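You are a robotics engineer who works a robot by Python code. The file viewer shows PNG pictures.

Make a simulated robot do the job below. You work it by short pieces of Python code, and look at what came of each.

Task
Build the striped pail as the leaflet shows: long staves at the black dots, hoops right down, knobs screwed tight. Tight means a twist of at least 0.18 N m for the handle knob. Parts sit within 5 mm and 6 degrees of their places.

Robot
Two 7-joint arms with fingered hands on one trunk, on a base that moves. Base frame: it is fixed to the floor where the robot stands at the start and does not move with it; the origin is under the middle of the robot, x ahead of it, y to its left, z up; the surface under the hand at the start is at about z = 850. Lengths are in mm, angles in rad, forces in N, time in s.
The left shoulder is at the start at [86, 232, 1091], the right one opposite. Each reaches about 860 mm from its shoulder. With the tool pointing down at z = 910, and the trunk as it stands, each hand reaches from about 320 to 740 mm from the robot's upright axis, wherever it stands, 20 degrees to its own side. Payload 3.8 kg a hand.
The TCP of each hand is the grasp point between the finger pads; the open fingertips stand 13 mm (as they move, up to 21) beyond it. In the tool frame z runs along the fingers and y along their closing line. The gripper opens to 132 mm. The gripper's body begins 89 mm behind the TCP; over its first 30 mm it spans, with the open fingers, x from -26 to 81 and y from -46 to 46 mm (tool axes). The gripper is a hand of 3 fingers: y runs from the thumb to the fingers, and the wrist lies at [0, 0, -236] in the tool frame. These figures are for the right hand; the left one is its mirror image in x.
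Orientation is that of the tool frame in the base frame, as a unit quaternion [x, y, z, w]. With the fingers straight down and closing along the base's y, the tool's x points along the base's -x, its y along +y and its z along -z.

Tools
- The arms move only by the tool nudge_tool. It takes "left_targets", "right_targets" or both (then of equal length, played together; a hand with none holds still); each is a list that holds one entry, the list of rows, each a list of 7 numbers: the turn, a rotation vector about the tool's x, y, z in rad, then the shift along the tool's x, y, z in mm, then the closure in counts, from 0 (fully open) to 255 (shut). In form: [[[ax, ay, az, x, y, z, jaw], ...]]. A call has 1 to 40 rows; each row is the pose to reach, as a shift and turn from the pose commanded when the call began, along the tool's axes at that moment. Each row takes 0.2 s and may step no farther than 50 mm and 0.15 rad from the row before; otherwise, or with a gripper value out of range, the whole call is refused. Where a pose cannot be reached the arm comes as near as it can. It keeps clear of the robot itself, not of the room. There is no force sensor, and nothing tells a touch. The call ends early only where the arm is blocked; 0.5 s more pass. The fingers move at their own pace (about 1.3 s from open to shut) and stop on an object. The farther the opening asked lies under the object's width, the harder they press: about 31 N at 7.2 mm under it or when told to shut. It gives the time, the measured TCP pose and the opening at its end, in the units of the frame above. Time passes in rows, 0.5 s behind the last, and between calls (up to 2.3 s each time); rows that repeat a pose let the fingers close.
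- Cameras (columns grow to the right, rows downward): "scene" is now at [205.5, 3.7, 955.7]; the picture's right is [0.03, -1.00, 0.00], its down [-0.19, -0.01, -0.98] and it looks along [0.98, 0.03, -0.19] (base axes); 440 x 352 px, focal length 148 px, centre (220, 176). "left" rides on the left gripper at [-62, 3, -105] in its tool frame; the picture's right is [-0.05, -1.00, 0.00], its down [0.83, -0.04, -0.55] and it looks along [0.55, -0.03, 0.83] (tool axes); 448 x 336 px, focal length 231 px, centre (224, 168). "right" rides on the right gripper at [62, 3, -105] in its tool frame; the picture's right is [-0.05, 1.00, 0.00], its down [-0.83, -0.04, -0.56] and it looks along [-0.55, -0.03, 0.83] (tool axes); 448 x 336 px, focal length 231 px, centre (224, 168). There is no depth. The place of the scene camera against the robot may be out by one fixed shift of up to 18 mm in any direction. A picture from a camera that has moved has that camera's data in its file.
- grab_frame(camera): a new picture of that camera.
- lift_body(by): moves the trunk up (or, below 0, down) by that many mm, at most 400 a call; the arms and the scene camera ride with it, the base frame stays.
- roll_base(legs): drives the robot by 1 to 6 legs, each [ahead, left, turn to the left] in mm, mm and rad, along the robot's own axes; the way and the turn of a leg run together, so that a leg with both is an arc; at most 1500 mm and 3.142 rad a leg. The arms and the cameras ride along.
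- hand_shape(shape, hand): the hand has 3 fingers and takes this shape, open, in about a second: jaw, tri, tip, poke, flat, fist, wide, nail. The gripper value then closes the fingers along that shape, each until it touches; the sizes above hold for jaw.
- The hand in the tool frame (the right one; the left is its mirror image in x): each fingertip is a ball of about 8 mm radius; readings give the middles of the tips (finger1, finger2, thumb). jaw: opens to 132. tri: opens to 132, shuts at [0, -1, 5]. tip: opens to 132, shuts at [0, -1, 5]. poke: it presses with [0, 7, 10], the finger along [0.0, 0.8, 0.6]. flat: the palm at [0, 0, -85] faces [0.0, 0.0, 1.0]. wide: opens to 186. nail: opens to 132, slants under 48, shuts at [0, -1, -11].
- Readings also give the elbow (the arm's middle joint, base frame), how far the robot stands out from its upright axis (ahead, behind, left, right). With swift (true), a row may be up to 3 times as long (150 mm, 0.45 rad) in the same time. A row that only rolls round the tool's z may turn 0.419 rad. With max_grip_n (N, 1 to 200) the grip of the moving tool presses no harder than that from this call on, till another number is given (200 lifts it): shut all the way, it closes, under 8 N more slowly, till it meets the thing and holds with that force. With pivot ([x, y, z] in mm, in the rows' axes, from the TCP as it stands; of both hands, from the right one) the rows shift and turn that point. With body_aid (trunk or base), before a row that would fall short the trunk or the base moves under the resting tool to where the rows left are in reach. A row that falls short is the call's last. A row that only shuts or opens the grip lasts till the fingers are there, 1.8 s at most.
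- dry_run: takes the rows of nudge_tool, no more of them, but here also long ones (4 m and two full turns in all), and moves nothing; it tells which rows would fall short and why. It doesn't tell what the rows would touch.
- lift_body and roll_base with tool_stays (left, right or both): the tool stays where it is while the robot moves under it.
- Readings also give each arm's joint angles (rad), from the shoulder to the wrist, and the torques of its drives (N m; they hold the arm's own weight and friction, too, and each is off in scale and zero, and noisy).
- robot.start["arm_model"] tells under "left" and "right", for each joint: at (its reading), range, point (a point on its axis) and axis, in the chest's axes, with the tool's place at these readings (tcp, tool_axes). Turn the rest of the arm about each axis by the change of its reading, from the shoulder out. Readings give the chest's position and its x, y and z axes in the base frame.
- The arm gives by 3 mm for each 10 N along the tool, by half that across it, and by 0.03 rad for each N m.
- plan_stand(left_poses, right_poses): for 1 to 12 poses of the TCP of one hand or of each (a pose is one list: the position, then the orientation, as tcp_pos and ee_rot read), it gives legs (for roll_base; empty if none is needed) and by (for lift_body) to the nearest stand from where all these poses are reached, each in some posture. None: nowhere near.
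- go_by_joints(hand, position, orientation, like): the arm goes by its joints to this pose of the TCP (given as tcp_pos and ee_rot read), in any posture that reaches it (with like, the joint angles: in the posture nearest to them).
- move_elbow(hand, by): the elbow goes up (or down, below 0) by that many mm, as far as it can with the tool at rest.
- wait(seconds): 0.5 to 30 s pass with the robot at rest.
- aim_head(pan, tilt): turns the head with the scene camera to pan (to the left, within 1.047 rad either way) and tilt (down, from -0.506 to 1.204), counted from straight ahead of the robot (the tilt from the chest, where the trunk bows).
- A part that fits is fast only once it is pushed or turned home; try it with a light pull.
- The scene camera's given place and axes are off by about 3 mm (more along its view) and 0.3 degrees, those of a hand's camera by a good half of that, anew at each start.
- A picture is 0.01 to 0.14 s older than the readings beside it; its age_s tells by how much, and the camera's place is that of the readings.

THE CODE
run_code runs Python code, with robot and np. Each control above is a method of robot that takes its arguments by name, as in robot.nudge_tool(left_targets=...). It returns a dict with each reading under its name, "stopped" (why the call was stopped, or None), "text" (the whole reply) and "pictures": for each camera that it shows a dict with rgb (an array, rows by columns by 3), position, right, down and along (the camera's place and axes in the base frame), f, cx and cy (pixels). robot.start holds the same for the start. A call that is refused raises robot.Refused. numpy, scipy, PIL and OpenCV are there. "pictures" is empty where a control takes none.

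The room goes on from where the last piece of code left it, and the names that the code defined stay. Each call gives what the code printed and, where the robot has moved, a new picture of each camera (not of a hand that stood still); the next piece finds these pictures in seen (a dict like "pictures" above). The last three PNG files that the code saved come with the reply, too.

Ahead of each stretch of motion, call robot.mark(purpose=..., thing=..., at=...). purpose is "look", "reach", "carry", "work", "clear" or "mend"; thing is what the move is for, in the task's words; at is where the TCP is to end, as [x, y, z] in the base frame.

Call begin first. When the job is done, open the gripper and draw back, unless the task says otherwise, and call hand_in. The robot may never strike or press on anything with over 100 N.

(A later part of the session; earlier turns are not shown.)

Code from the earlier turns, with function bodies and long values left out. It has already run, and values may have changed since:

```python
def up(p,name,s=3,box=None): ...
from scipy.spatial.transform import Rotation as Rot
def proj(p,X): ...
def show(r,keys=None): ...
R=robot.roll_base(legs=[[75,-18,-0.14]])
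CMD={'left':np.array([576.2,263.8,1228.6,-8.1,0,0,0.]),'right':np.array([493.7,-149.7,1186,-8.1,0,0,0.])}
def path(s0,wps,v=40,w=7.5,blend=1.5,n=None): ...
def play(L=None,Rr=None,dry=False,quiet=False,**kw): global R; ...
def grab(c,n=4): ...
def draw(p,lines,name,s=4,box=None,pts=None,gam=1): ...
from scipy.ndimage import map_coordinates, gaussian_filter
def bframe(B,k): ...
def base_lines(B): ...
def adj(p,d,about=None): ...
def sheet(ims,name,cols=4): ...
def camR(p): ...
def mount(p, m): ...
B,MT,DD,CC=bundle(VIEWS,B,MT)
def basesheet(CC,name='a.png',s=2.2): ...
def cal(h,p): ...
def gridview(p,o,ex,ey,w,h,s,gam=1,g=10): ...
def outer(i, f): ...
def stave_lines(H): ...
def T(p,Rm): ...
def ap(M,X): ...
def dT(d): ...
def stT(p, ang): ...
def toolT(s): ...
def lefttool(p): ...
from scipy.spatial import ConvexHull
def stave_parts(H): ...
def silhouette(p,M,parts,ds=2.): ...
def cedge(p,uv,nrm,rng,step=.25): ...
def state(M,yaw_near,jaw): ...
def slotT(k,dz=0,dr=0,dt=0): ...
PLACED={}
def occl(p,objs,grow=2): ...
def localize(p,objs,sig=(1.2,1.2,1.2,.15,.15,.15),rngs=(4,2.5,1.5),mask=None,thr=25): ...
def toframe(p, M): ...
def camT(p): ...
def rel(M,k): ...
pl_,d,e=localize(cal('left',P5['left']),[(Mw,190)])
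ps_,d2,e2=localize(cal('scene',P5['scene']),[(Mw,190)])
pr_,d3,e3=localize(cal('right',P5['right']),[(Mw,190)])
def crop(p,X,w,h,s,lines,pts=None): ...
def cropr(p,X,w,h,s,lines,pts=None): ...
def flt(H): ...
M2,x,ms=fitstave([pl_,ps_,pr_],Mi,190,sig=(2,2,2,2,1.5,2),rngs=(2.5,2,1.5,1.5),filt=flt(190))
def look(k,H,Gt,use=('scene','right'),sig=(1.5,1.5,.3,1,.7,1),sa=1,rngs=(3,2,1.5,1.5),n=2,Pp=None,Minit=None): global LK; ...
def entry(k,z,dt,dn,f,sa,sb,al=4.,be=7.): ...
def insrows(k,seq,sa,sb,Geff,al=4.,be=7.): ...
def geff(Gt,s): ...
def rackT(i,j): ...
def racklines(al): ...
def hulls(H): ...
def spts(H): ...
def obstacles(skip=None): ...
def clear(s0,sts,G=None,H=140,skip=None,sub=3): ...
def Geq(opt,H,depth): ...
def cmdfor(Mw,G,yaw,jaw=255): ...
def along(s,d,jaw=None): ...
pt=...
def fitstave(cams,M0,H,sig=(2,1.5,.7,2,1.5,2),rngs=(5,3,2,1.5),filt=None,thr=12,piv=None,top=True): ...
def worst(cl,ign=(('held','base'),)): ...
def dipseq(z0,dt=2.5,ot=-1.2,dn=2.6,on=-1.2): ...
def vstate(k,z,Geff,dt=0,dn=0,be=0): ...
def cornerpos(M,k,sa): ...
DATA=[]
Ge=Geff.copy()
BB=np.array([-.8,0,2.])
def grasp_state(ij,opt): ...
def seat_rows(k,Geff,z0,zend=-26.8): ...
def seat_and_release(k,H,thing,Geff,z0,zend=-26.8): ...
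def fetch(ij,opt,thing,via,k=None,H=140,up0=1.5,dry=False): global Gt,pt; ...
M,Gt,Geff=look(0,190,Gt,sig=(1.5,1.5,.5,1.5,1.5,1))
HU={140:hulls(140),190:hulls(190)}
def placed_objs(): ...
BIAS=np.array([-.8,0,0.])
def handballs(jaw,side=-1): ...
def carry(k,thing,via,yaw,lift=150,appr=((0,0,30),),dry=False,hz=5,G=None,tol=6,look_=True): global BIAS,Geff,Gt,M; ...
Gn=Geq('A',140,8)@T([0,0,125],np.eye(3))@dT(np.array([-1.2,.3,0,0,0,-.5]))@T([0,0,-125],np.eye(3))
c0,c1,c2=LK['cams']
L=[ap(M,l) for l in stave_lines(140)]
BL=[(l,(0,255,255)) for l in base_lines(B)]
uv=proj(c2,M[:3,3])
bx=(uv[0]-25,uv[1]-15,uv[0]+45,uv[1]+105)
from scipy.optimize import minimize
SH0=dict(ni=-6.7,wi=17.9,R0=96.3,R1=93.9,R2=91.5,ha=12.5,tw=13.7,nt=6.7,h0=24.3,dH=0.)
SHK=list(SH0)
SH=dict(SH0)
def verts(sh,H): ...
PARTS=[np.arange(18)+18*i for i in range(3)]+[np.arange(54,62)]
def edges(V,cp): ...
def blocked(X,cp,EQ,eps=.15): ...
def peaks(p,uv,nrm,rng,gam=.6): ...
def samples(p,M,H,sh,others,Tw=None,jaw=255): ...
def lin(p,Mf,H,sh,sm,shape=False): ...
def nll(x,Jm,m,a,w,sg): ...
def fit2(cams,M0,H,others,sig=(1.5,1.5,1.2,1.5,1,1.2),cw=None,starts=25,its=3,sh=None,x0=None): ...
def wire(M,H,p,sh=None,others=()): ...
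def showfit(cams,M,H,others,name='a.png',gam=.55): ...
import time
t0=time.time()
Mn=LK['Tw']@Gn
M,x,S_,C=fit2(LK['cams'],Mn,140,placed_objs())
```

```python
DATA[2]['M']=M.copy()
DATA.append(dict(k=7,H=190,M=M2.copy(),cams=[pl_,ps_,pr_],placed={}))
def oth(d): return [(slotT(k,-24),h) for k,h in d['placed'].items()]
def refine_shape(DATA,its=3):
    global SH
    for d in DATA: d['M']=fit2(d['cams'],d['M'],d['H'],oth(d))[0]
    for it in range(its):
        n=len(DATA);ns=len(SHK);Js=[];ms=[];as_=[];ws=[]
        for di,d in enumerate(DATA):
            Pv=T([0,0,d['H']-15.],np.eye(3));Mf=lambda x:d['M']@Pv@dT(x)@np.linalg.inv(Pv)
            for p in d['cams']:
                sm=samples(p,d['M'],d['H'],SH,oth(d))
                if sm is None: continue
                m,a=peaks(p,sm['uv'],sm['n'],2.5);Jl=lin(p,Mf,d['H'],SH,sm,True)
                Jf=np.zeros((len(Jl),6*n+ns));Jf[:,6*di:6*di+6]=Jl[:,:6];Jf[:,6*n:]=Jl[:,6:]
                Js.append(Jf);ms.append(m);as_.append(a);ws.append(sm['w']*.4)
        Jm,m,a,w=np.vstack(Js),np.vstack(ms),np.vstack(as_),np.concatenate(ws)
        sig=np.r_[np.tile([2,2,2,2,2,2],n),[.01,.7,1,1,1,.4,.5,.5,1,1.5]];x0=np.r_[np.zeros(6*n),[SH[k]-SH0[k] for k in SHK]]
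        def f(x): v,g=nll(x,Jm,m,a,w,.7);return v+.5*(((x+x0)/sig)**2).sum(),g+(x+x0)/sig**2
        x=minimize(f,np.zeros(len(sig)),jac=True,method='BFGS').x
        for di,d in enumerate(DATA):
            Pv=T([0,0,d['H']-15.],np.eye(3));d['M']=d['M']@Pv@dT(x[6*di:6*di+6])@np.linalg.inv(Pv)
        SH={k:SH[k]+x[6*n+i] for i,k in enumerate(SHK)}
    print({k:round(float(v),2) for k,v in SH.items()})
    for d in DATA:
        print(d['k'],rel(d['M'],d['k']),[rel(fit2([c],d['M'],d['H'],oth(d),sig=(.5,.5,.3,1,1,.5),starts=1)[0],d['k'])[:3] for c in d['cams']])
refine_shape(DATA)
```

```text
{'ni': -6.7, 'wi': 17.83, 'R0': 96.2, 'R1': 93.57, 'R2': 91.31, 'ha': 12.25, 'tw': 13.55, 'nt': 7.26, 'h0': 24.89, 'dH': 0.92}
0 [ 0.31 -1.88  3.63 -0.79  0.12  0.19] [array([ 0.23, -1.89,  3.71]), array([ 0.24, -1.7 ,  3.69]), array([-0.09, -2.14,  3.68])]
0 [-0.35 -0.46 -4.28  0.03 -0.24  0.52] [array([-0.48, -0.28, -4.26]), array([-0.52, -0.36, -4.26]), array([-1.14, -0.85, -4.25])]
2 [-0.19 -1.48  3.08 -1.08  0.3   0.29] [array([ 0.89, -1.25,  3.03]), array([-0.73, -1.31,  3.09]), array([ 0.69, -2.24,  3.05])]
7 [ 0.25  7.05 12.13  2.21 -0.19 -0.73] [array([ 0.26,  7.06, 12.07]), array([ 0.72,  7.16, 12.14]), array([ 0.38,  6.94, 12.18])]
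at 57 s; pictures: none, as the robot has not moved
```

```python
SH['nt']=7.0;N0=-.3
def look(k,H,G,use=('scene','right'),sig=(1.5,1.5,1.2,1.5,1,1.2),n=2,Pp=None,store=True,quiet=False,**kw):
    global LK
    Pp=Pp or {c:grab(c,n) for c in ('left',)+tuple(use)}
    objs=[(toolT(CMD['left'])@G,H)]+placed_objs();cams=[];ds=[]
    for c in Pp:
        p=cal(c,Pp[c])
        if c=='scene': q,d,e=localize(adj(p,np.array([-.1,-.3,0,0,-.01,-.03])),objs,sig=(.3,.3,.3,.04,.04,.04))
        elif c=='right': q,d,e=localize(adj(p,np.array([.5,-.3,-.5,-.01,-.03,-.02])),objs,sig=(.7,.7,.7,.1,.1,.1))
        else: q,d,e=localize(mount(p,ML2),objs)
        cams.append(q);ds.append((c,d.round(2).tolist(),len(e)))
    Tw=camT(cams[0])@np.linalg.inv(camT(lefttool(Pp['left'])))
    M,x,S_,C=fit2(cams,Tw@G,H,placed_objs(),sig)
    if not quiet:
        print(ds[0],ds[1][2],ds[2][2] if len(ds)>2 else '');print('tool seen - cmd',(state(Tw,CMD['left'][3],0)-CMD['left'])[:6],'in-hand change',x)
    print('rel',rel(M,k),'each',[(0 if s is None else len(s['a']),rel(fit2([c],M,H,placed_objs(),sig=(.5,.5,.3,.7,.7,.5),starts=1,its=2)[0],k)[:2]) for c,s in zip(cams,S_)])
    showfit(cams,M,H,placed_objs())
    LK=dict(M=M,Tw=Tw,cams=cams,P=Pp,k=k,H=H,placed=dict(PLACED))
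    if store: DATA.append(LK)
    return M,np.linalg.inv(Tw)@M,np.linalg.inv(toolT(CMD['left']))@M
pq=cal('left',DATA[0]['P']['left']);Rc=camR(pq)
ML2=np.r_[Rc.T@np.array([-.4,1.5,1.5]),Rc.T@np.array([.13,.04,-.08])];print(ML2)
M=DATA[2]['M'];Gt=np.linalg.inv(LK['Tw'])@M;Geff=np.linalg.inv(toolT(CMD['left']))@M
def enter(k,thing,zend=-3.5,dt=0,dn=0):
    global M,Gt,Geff,Ge
    z0=rel(M,k)[2];Ge=Geff.copy()
    zs=[max(z0-1.5,2.2),1.5,-1,zend]
    pl=np.array([vstate(k,z,Ge,dt,N0+dn) for z in zs])
    robot.mark(purpose="carry",thing=thing,at=[float(v) for v in pl[-1,:3]])
    r=play(pl,quiet=True);print('enter: z err',round(r['left_tcp_pos'][2]-CMD['left'][2],1),'tau',r['left_joint torques'][:4])
    M,Gt,Geff=look(k,140,Gt,sig=(.7,.7,.4,1.5,1,.7))
    return rel(M,k)[2]<zend+1.6
print(enter(2,"dark stave"))
```

```text
[-0.22 -0.46 -2.1   0.14 -0.05  0.05]
enter: z err 0.4 tau [21.86, 4.23, 6.24, -5.45]
('left', [0.79, 0.61, 0.46, 0.02, 0.01, 0.0], 65) 67 85
tool seen - cmd [-0.69 -0.2   2.94 -0.25 -0.38  0.21] in-hand change [-0.    0.02 -0.1   0.07  0.07 -0.1 ]
rel [-0.58 -0.37 -3.    0.04  0.16 -0.27] each [(202, array([ 0.25, -0.18])), (123, array([-0.28, -0.22])), (201, array([ 0.24, -1.08]))]
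True
at 58 s; pictures: scene, left, a.png
```

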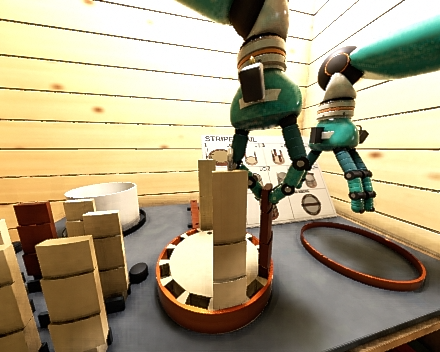

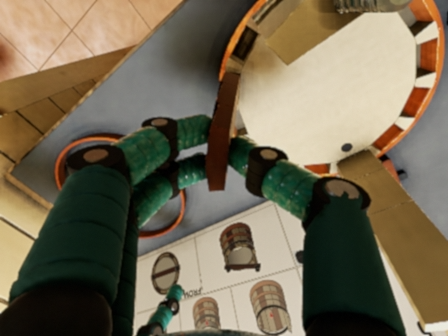

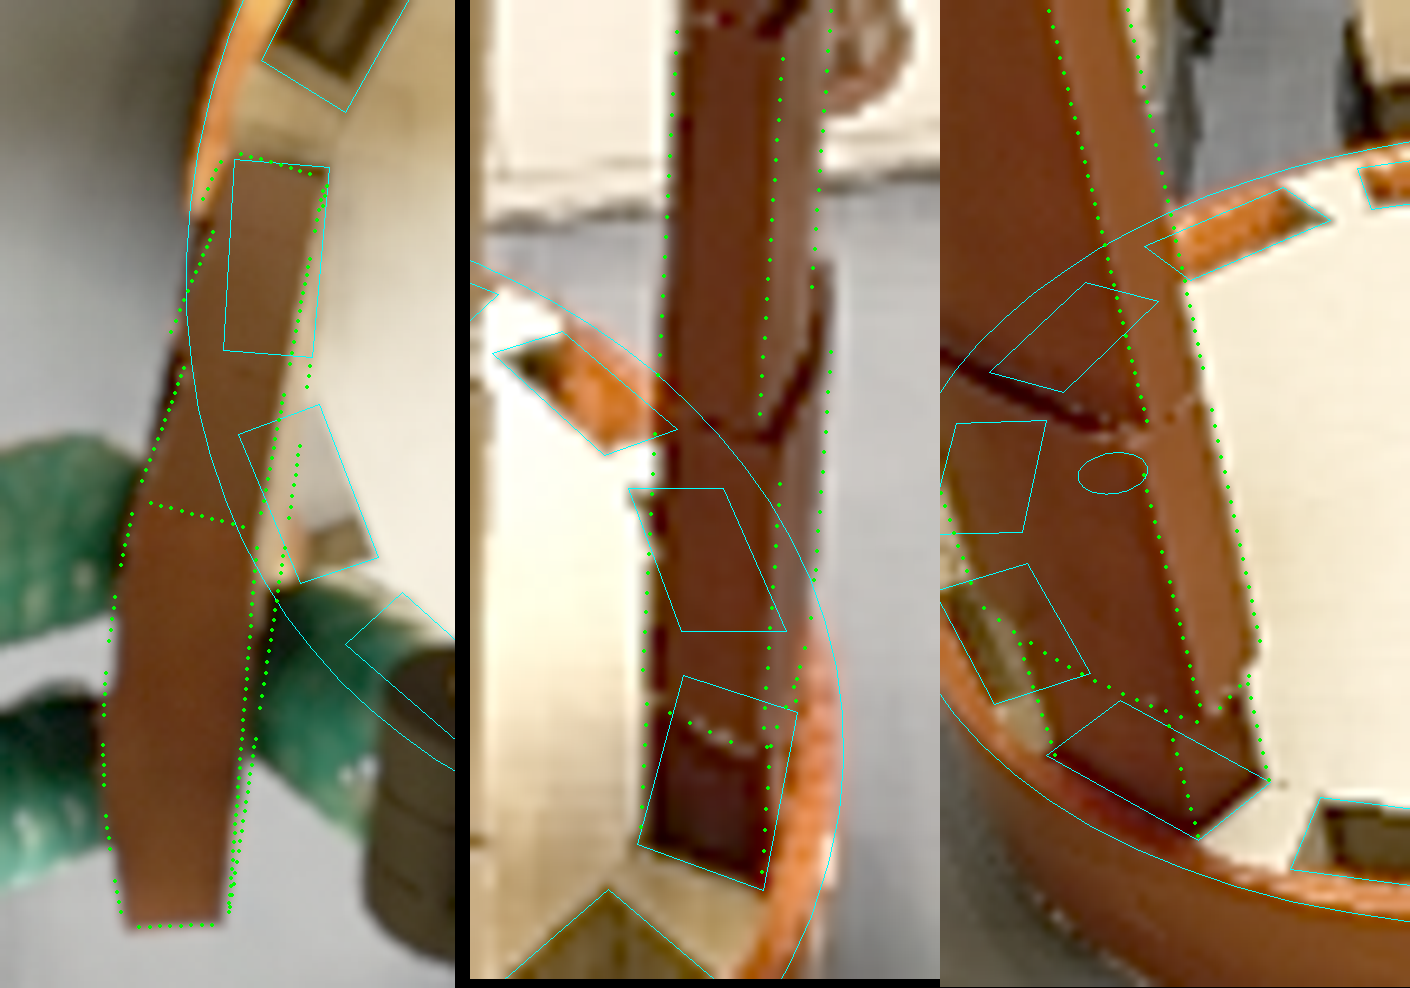

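```python
def vstate(k,z,Geff,dt=0,dn=None,be=0):
    dn=N0 if dn is None else dn
    return state(slotT(k)@T([dt,dn,z],Rot.from_euler('x',-be,degrees=True))@np.linalg.inv(Geff),CMD['left'][3],255)
def seat(k,thing):
    global M,Gt,Geff
    seat_and_release(k,140,thing,Ge,-3,-26)
    M,Gt,Geff=look(k,140,Gt,sig=(.7,.7,.4,1.5,1,.7),quiet=True,n=1)
    return rel(M,k)[2]<-22.3
print(Gt[:3,3],np.degrees(np.arcsin(Gt[1,2])))
if seat(2,"dark stave"):
    BIAS=np.array([-.8,0,0.])
    fetch((3,3),'A',("dark stave","dark stave"),[(528,-60,1048,.4),(537,180,1044,1)],2,140,up0=2);
```

```text
[  0.91 -10.64 133.81] 5.742636417652609
seat: z err 1.886320178054575 tau [20.49, 3.73, 5.48, -4.98]
rel [ -0.22  -0.21 -24.3    0.    -0.19  -0.29] each [(197, array([0.54, 0.42])), (104, array([-0.7 , -0.51])), (151, array([ 0.84, -1.21]))]
14 {('hand', 'slot2'): (5.0, 1.3), ('hand', 'slot0'): (9.5, 3.3), ('hand', 'rack33'): (9.0, 12.3), ('hand', 'rack23'): (13.5, 14.0)}
left cmd [539.29 212.13 993.87  96.57  -0.     4.5  255.  ] err [-0.89  0.47 -1.17] rot(deg) [-0.36 -0.46  0.1 ] open 9.6 elbow [352.0, 425.0, 1290.2]
    q [1.768, 1.382, -1.644, 1.836, -1.26, 1.377, 1.009] tau [17.84, 2.41, 6.82, -4.04, 0.06, 0.02, 0.0]
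right cmd [ 578. -305.  990.   97.    0.    0.    0.] err [ 0.   0.  -0.3] rot(deg) [ 0.25 -0.07  0.06] open 131.9 elbow [321.6, -457.0, 1222.4]
    q [1.574, 0.937, -1.26, 1.379, 1.648, -1.58, -2.634] tau [12.69, 3.95, 7.44, 0.24, 0.19, -0.04, -0.09]
t 65.1 stopped None
in hand [ 0.13  0.59 -0.41  0.04 -0.56 -1.38] [ -1.36  -7.94 132.06]
at 65 s; pictures: scene, left, a.png, b.png
```

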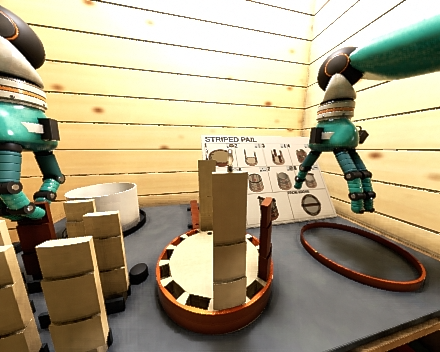

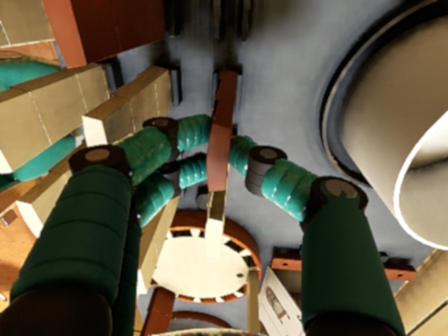

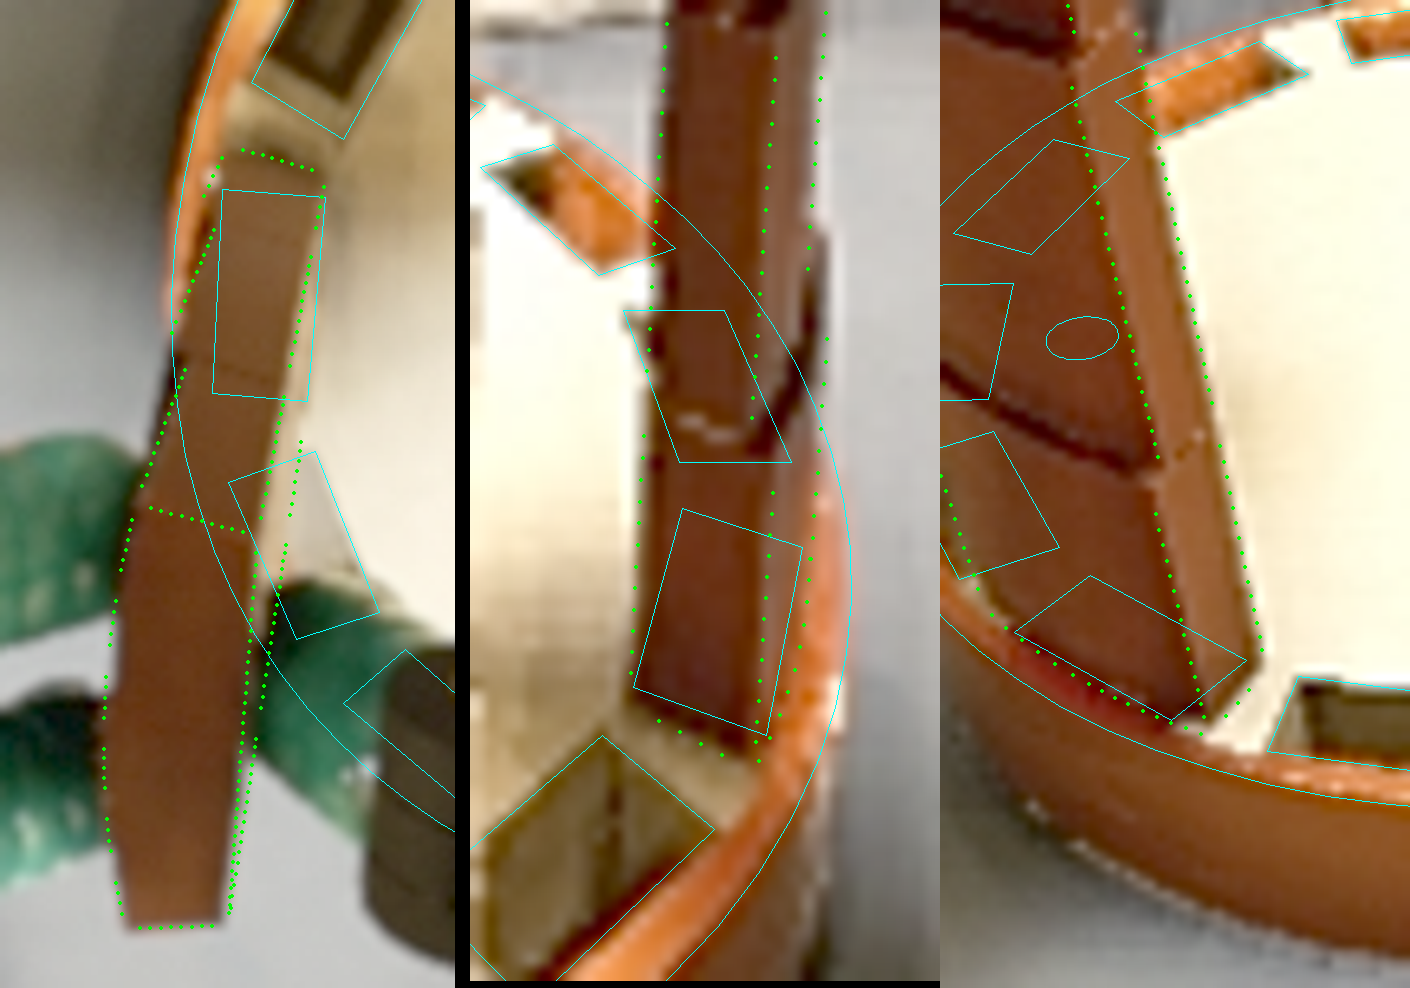

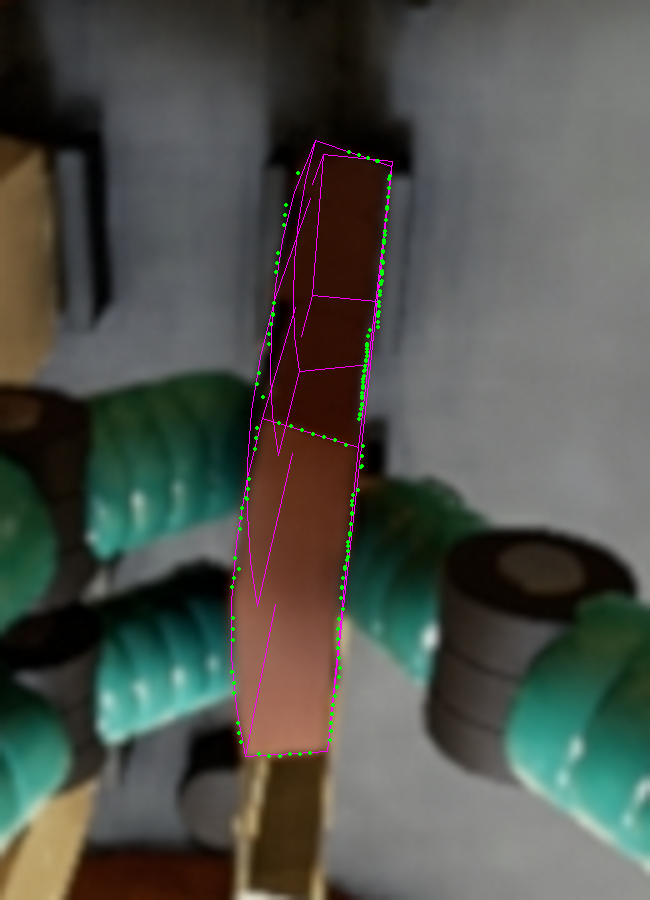

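```python
Gt=fit2([pt],Geq('A',140,8),140,[],sig=(1.5,1.5,1.2,1.5,1,1.2))[0];print(Gt[:3,3],np.degrees(np.arcsin(Gt[1,2])))
carry(12,"dark stave",[(588,196,1042,.1),(590,112,1046,.35),(520,24,1050,.85)],45,lift=36,appr=((-10,0,10),),hz=6);
```

```text
[  0.    -8.56 131.61] 4.5
12 {('hand', 'rack34'): (14.2, 1.3), ('held', 'rack34'): (10.5, 3.3), ('held', 'base'): (6.0, 12.0)}
left cmd [ 476.37   -4.38 1028.83   45.14    0.      4.5   255.  ] err [-0.67 -1.02 -0.13] rot(deg) [-0.25 -0.37  0.29] open 9.6 elbow [429.2, 277.8, 1309.5]
    q [1.922, 0.859, -1.513, 1.84, -1.222, 1.456, 0.695] tau [20.59, 3.56, 6.86, -4.0, 0.1, -0.01, 0.0]
right cmd [ 578. -305.  990.   97.    0.    0.    0.] err [ 0.   0.2 -0.6] rot(deg) [0.24 0.1  0.06] open 131.9 elbow [321.6, -457.0, 1222.4]
    q [1.576, 0.939, -1.26, 1.381, 1.648, -1.581, -2.634] tau [13.53, 4.37, 7.22, 0.66, 0.21, -0.03, -0.05]
t 68.0 stopped None
('left', [-0.88, 0.21, -0.82, 0.06, 0.07, -0.01], 74) 20 76
tool seen - cmd [-1.12  0.67  1.89  0.09  0.1  -0.25] in-hand change [ 0.59  0.73 -1.42  0.02 -0.57 -0.74]
rel [ 2.31  0.86  4.47 -0.24 -0.67 -0.65] each [(225, array([2.41, 1.9 ])), (164, array([2.76, 0.34])), (29, array([2.55, 1.7 ]))]
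at 68 s; pictures: scene, left, a.png
```

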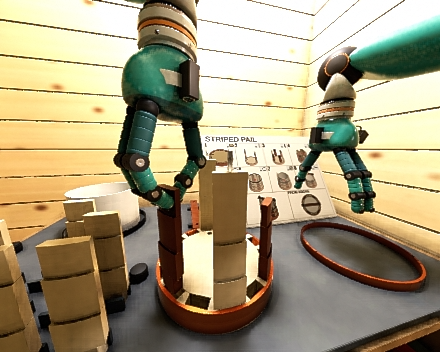

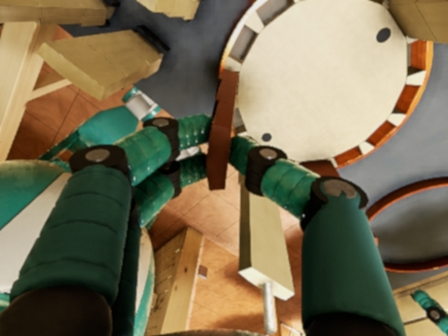

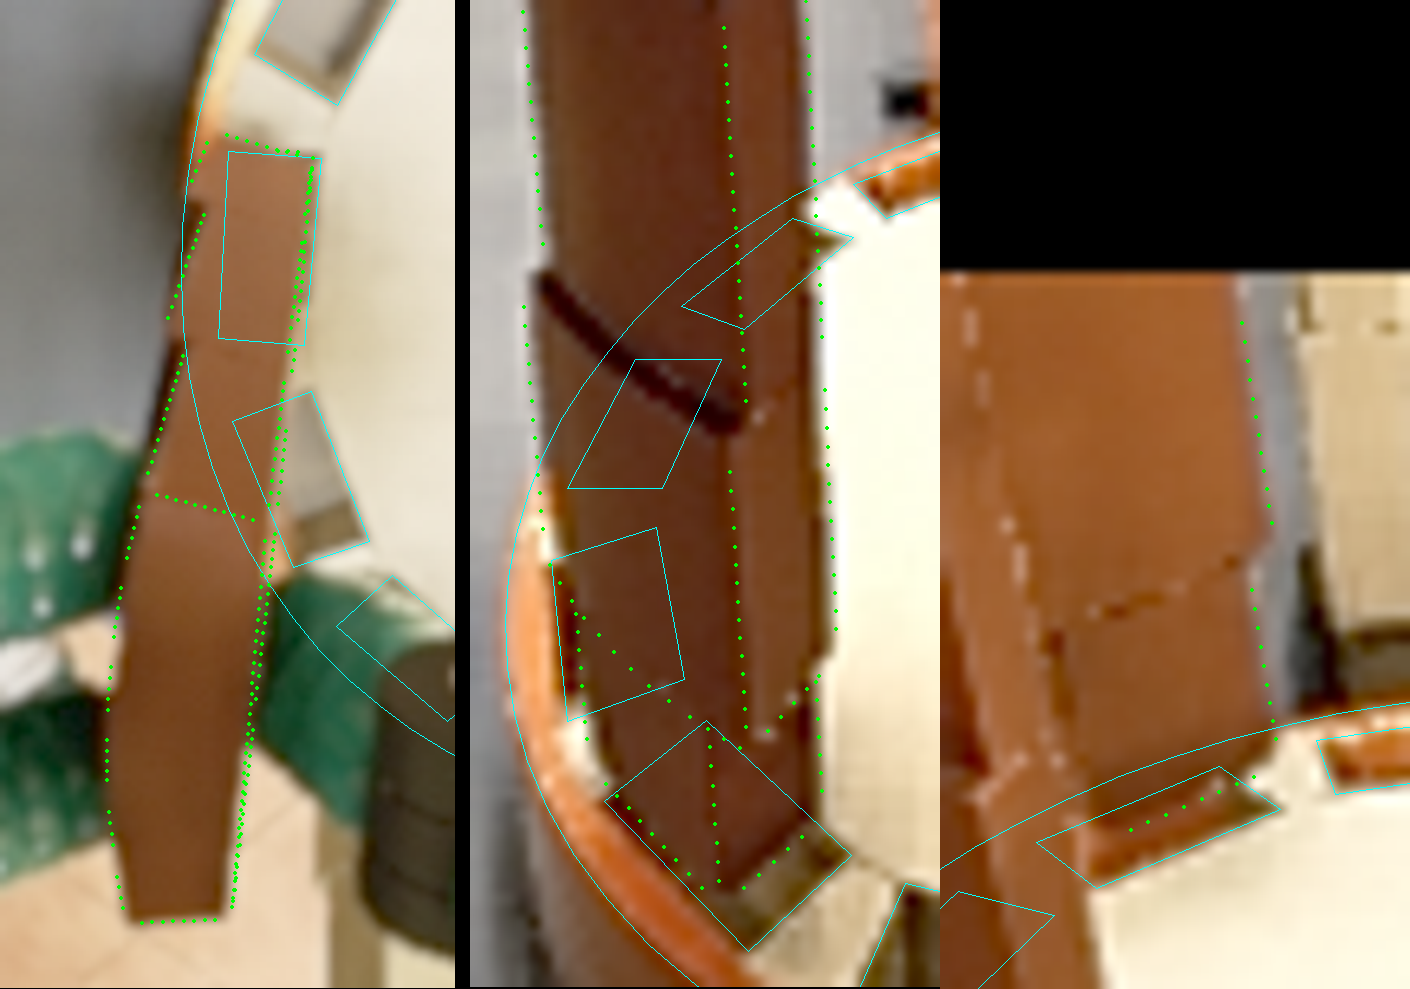

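```python
c0=LK['cams'][0];BL=[(l,(0,255,255)) for l in base_lines(B)]
Ml=fit2([c0],M,140,placed_objs(),sig=(.5,.5,.3,.7,.7,.5),starts=1)[0]
sheet([draw(c0,[],None,14,(210,55,245,125),gam=1),draw(c0,BL,None,14,(210,55,245,125),pts=wire(M,140,c0),gam=1),draw(c0,BL,None,14,(210,55,245,125),pts=wire(Ml,140,c0),gam=1)],'a.png')
draw(c0,BL,'b.png',5,(190,0,448,180));
```

```text
at 68 s; pictures: a.png, b.png
```

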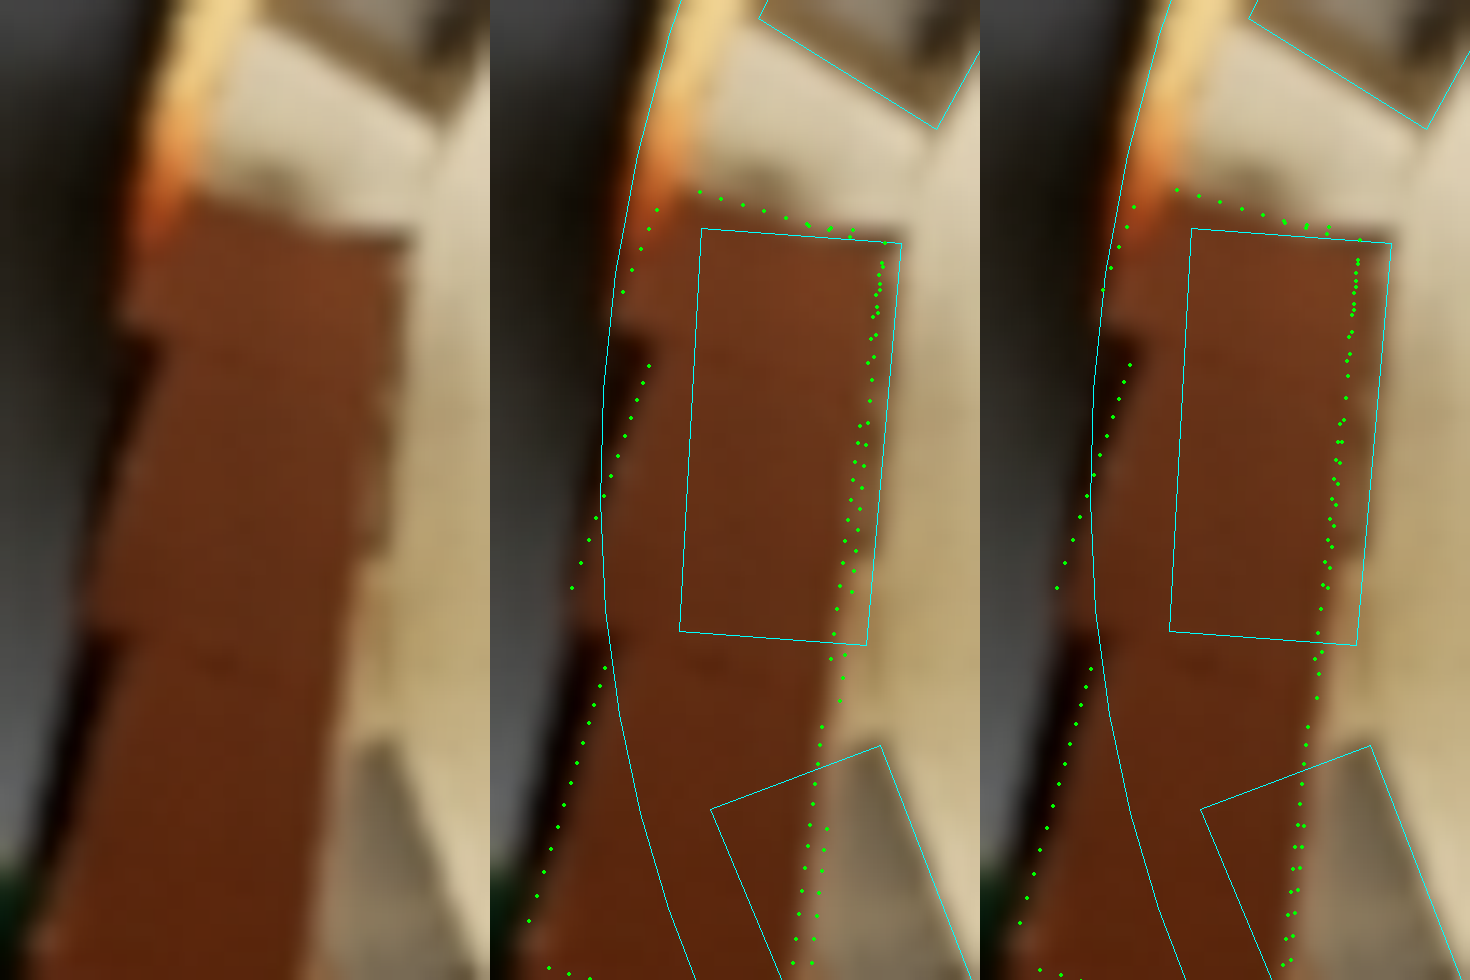

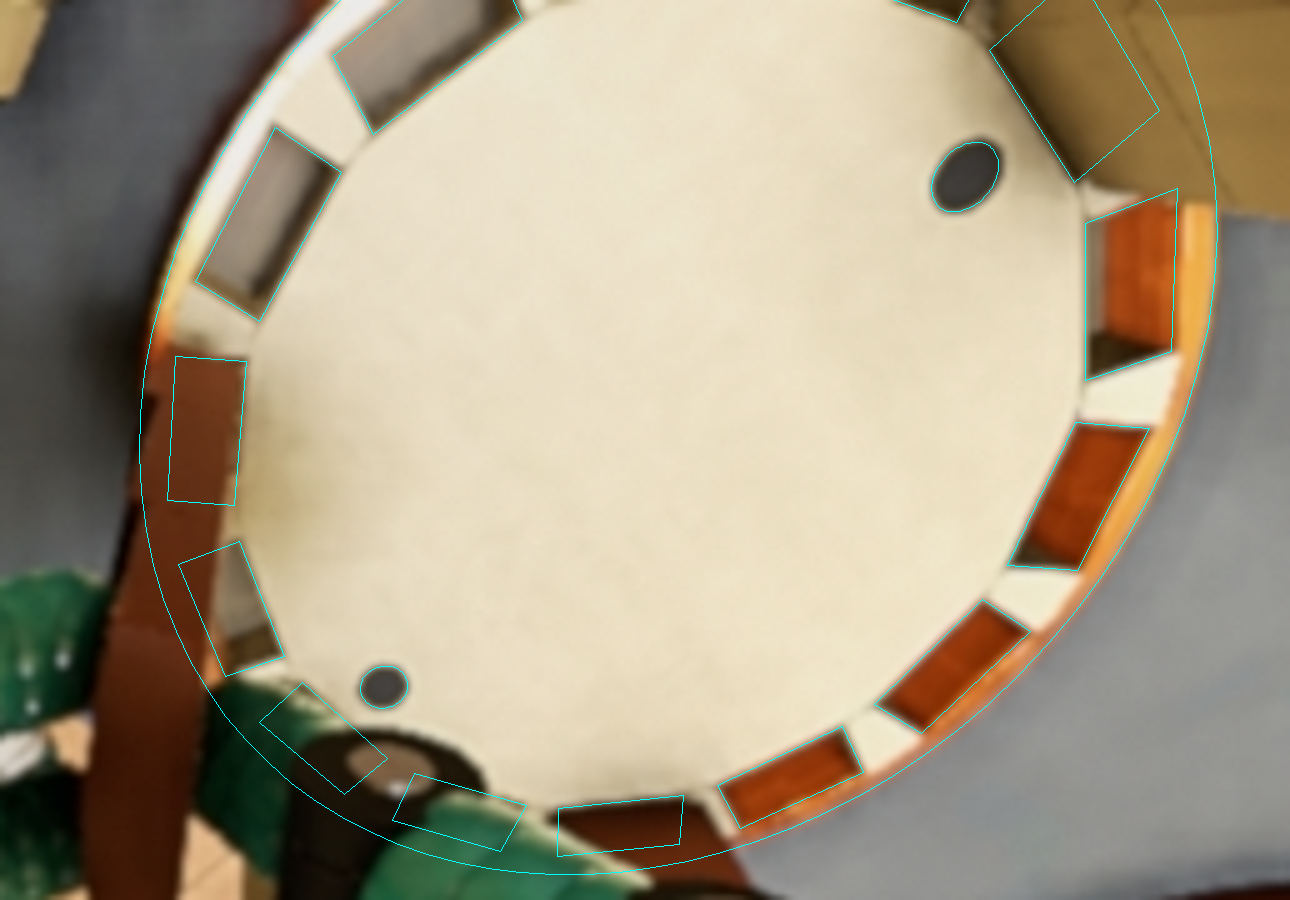

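```python
peaks.__defaults__=(.85,)
ok=enter(12,"dark stave",dn=-.35,dt=-.1);print(ok)
if ok and seat(12,"dark stave"):
    BIAS=np.array([-.8,0,0.])
    fetch((2,2),'A',("dark stave","dark stave"),[(478,30,1042,.1),(473,230,1042,.95)],12,140,up0=2);
```

```text
enter: z err 2.1 tau [17.44, 2.35, 4.91, -3.97]
('left', [-0.87, 1.14, 1.27, 0.01, 0.04, 0.04], 74) 18 77
tool seen - cmd [-0.38  0.01  4.61 -0.08  0.07 -0.46] in-hand change [-0.34 -0.04 -0.09  0.14 -0.55 -0.28]
rel [ 0.72 -1.87 -0.88 -0.07 -0.51 -0.45] each [(210, array([ 1.16, -1.56])), (148, array([ 1.3 , -2.65])), (23, array([ 0.14, -1.52]))]
False
at 69 s; pictures: scene, left, a.png
```

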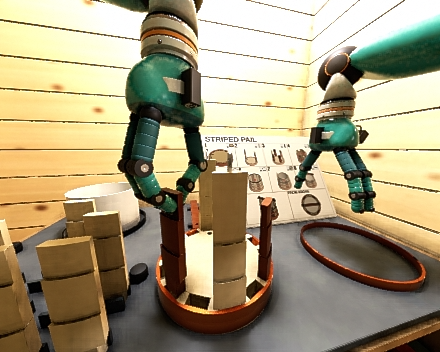

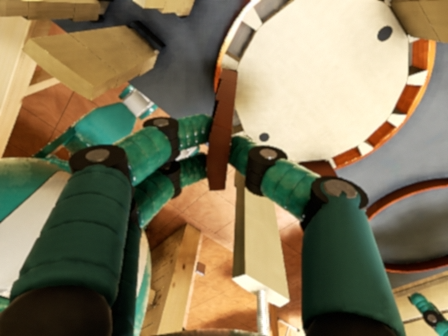

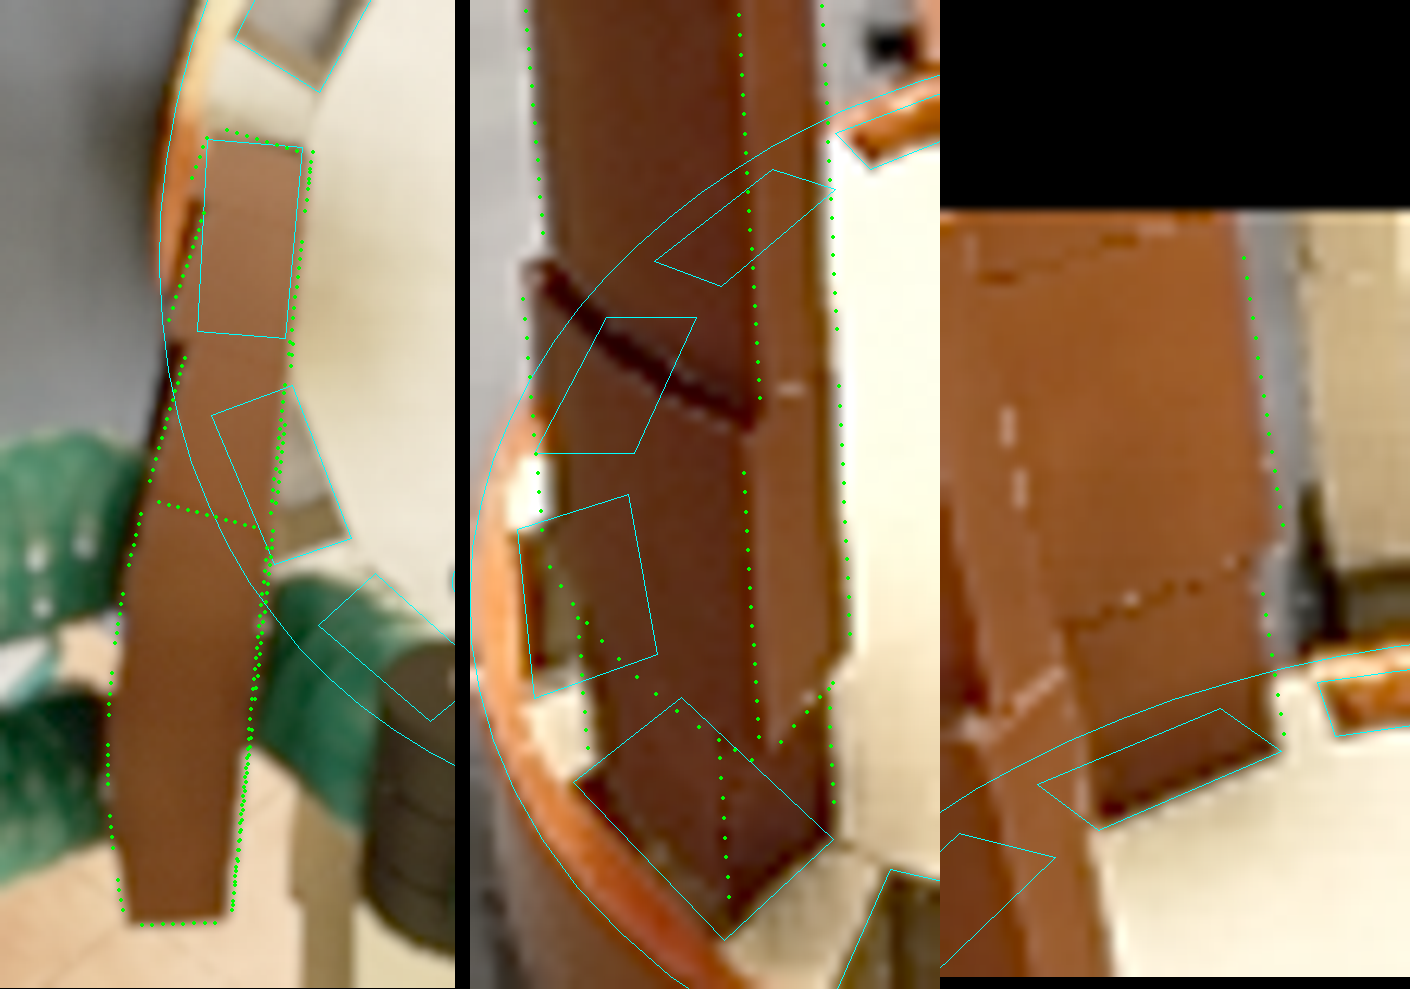

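```python
def nudge_slot(k,dt,dn,dz):
    A=slotT(k)[:3,:3];s=CMD['left'].copy();s[:3]+=A@[dt,dn,dz];return s
robot.mark(purpose="mend",thing="dark stave",at=[float(v) for v in nudge_slot(12,-.6,1.4,4.3)[:3]])
play([nudge_slot(12,0,0,5),nudge_slot(12,-.6,1.4,7),nudge_slot(12,-.6,1.4,5.5),nudge_slot(12,-.6,1.4,4.3)],quiet=True)
M,Gt,Geff=look(12,140,Gt,sig=(.7,.7,.4,1.5,1,.7))
M,Gt,Geff=look(12,140,Gt,sig=(.7,.7,.4,1.5,1,.7))
```

```text
('left', [-0.56, -0.48, 0.33, -0.03, 0.04, -0.11], 71) 20 77
tool seen - cmd [-0.61  0.76  2.61 -0.05  0.03 -0.43] in-hand change [-0.21  0.04 -0.51 -0.21  0.38 -0.15]
rel [-0.64 -0.12  0.91 -0.25 -0.09 -0.57] each [(225, array([0.86, 0.04])), (164, array([-1.25, -0.01])), (32, array([-1.59, -1.73]))]
('left', [-0.56, -0.48, 0.33, -0.03, 0.04, -0.11], 71) 20 78
tool seen - cmd [-0.61  0.77  2.62 -0.05  0.03 -0.43] in-hand change [-0.11  0.02 -0.22 -0.   -0.05 -0.04]
rel [-0.64 -0.1   0.69 -0.25 -0.14 -0.62] each [(224, array([0.82, 0.05])), (164, array([-1.05, -0.15])), (31, array([-1.43, -1.52]))]
at 70 s; pictures: scene, a.png
```

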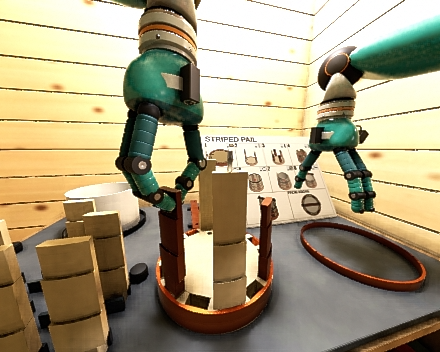

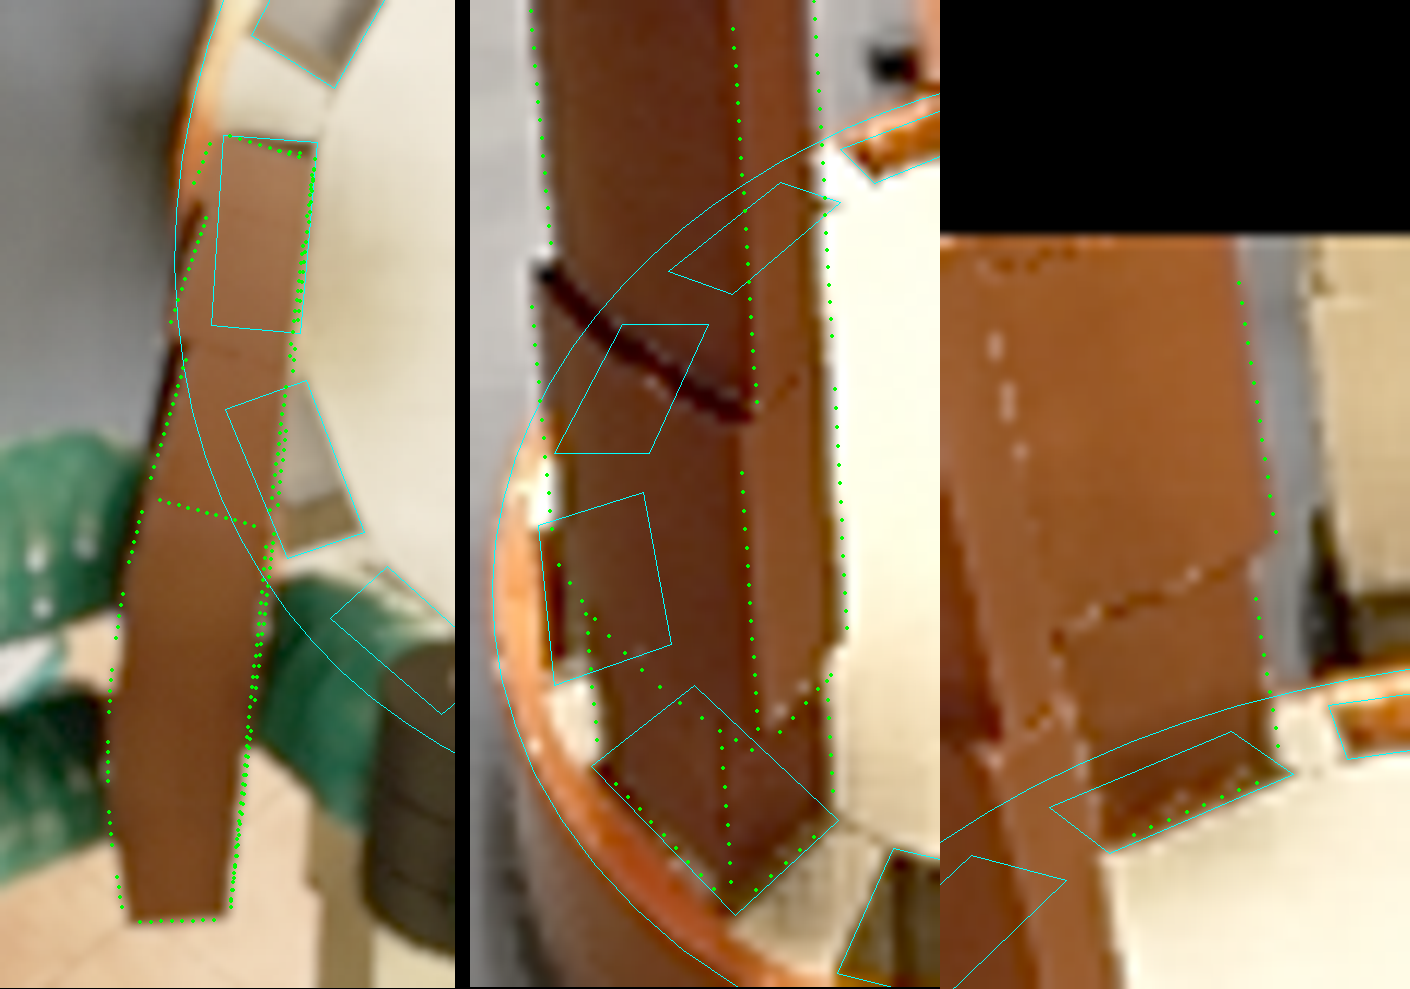

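```python
Ge=Geff.copy()
robot.mark(purpose="carry",thing="dark stave",at=[float(v) for v in nudge_slot(12,.3,0,-5)[:3]])
r=play([nudge_slot(12,.3,0,-1),nudge_slot(12,.3,0,-3),nudge_slot(12,.3,0,-5)],quiet=True);print(r['left_joint torques'])
M,Gt,Geff=look(12,140,Gt,sig=(.7,.7,.4,1.5,1,.7))
if rel(M,12)[2]<-3 and seat(12,"dark stave"):
    BIAS=np.array([-.8,0,0.])
    fetch((2,2),'A',("dark stave","dark stave"),[(478,30,1042,.1),(473,230,1042,.95)],12,140,up0=2);
```

```text
[20.86, 3.05, 6.76, -3.73, 0.01, -0.01, 0.05]
('left', [-1.28, -0.11, -0.67, 0.01, 0.07, -0.11], 73) 18 77
tool seen - cmd [-0.45  0.45  2.63 -0.02  0.03 -0.33] in-hand change [ 0.12  0.    0.22  0.01 -0.23  0.03]
rel [ 0.17 -0.17 -4.07 -0.14 -0.37 -0.57] each [(207, array([ 0.6 , -0.13])), (145, array([ 0.34, -0.52])), (23, array([-0.43,  0.19]))]
seat: z err 1.055385846678064 tau [19.48, 2.68, 5.97, -3.81]
rel [  0.4   -0.14 -24.77   0.21   0.03   0.04] each [(191, array([ 0.24, -0.13])), (102, array([ 0.77, -0.49])), (24, array([ 0.37, -0.12]))]
11 {('hand', 'slot12'): (5.2, 1.7), ('hand', 'rack22'): (9.5, 9.3), ('hand', 'rack12'): (13.5, 11.0)}
left cmd [472.82 264.87 993.87  96.57  -0.     4.5  255.  ] err [-1.62 -1.07 -2.07] rot(deg) [-0.52 -0.47  0.19] open 11.3 elbow [287.7, 476.0, 1291.3]
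    q [1.707, 1.642, -1.609, 2.093, -1.297, 1.37, 1.004] tau [13.68, 2.26, 6.39, -3.54, 0.08, 0.06, 0.01]
right cmd [ 578. -305.  990.   97.    0.    0.    0.] err [-0.1  0.  -0.4] rot(deg) [ 0.25 -0.07  0.06] open 131.9 elbow [323.0, -458.8, 1221.0]
    q [1.571, 0.934, -1.262, 1.375, 1.648, -1.578, -2.637] tau [13.05, 4.09, 7.28, 0.54, 0.19, 0.0, -0.08]
t 77.5 stopped None
in hand [-1.45 -1.77 -0.81  0.5   0.73  4.95] [  3.09  -9.37 132.34]
at 78 s; pictures: scene, left, a.png, b.png
```

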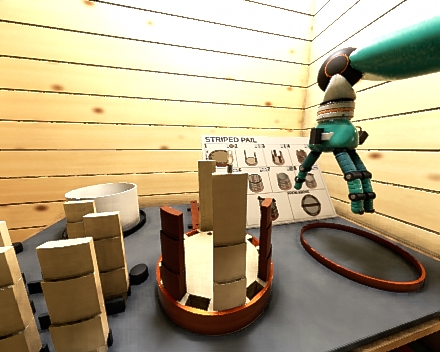

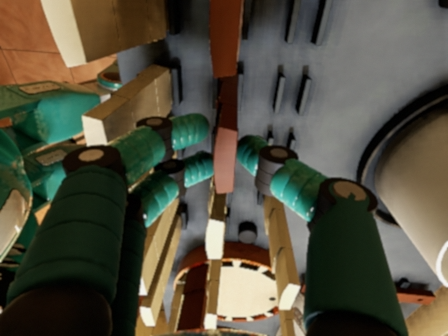

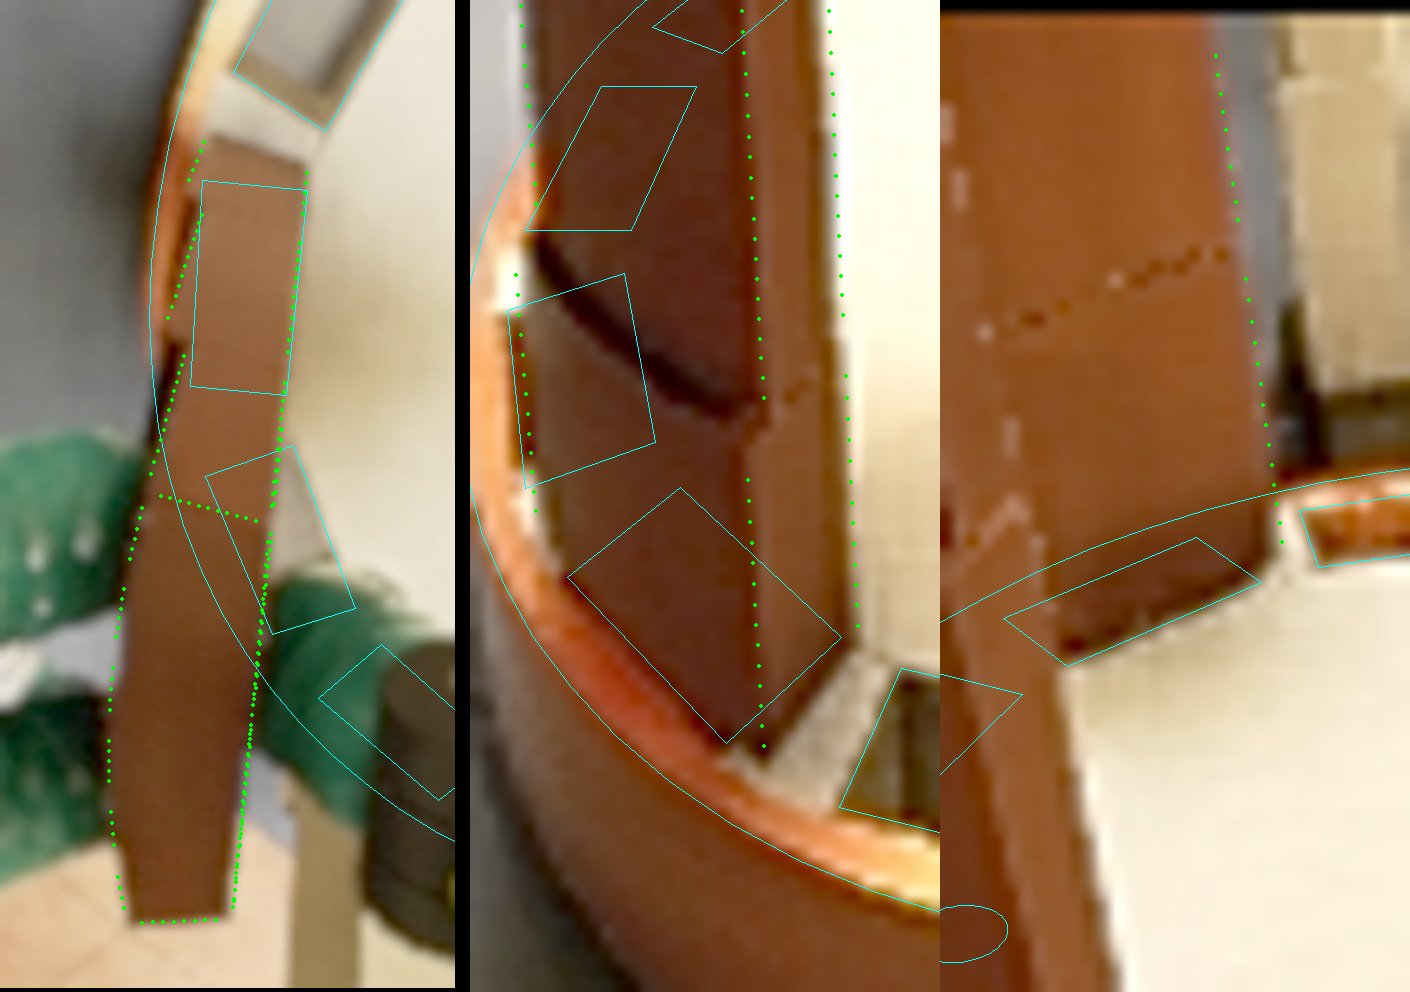

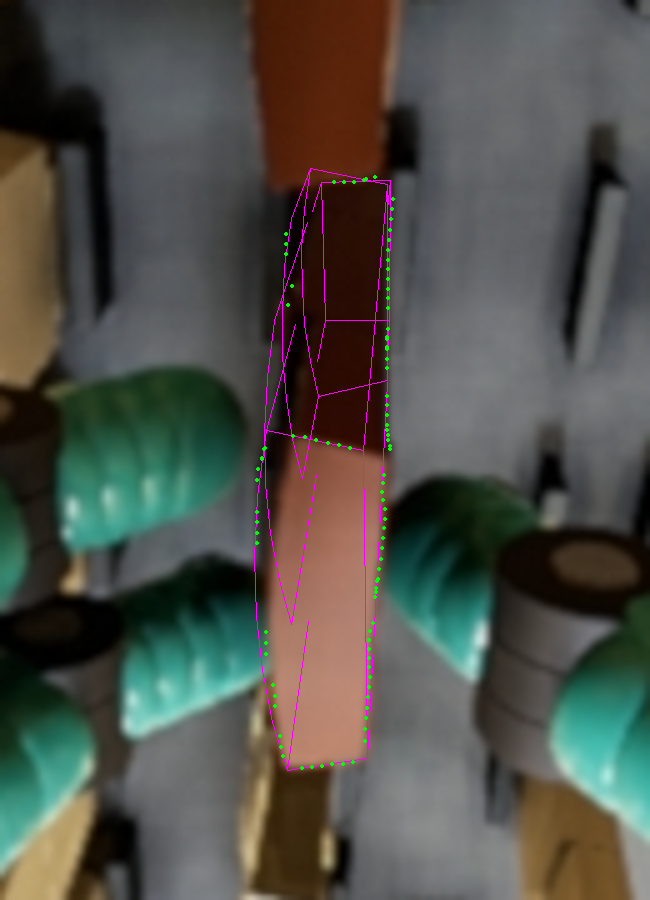

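```python
print(R['left_fingertips'],R['left_opening'])
g_=robot.grab_frame(camera='left');show(g_,['left','clock'])
Pg=g_['pictures']['left'];up(Pg,'a.png',5,(130,40,320,220))
```

```text
[[-11.6, 14.5, 4.2], [11.8, 9.0, 6.5], [-0.6, -16.2, 3.7]] 11.3
at 78 s; pictures: a.png
```

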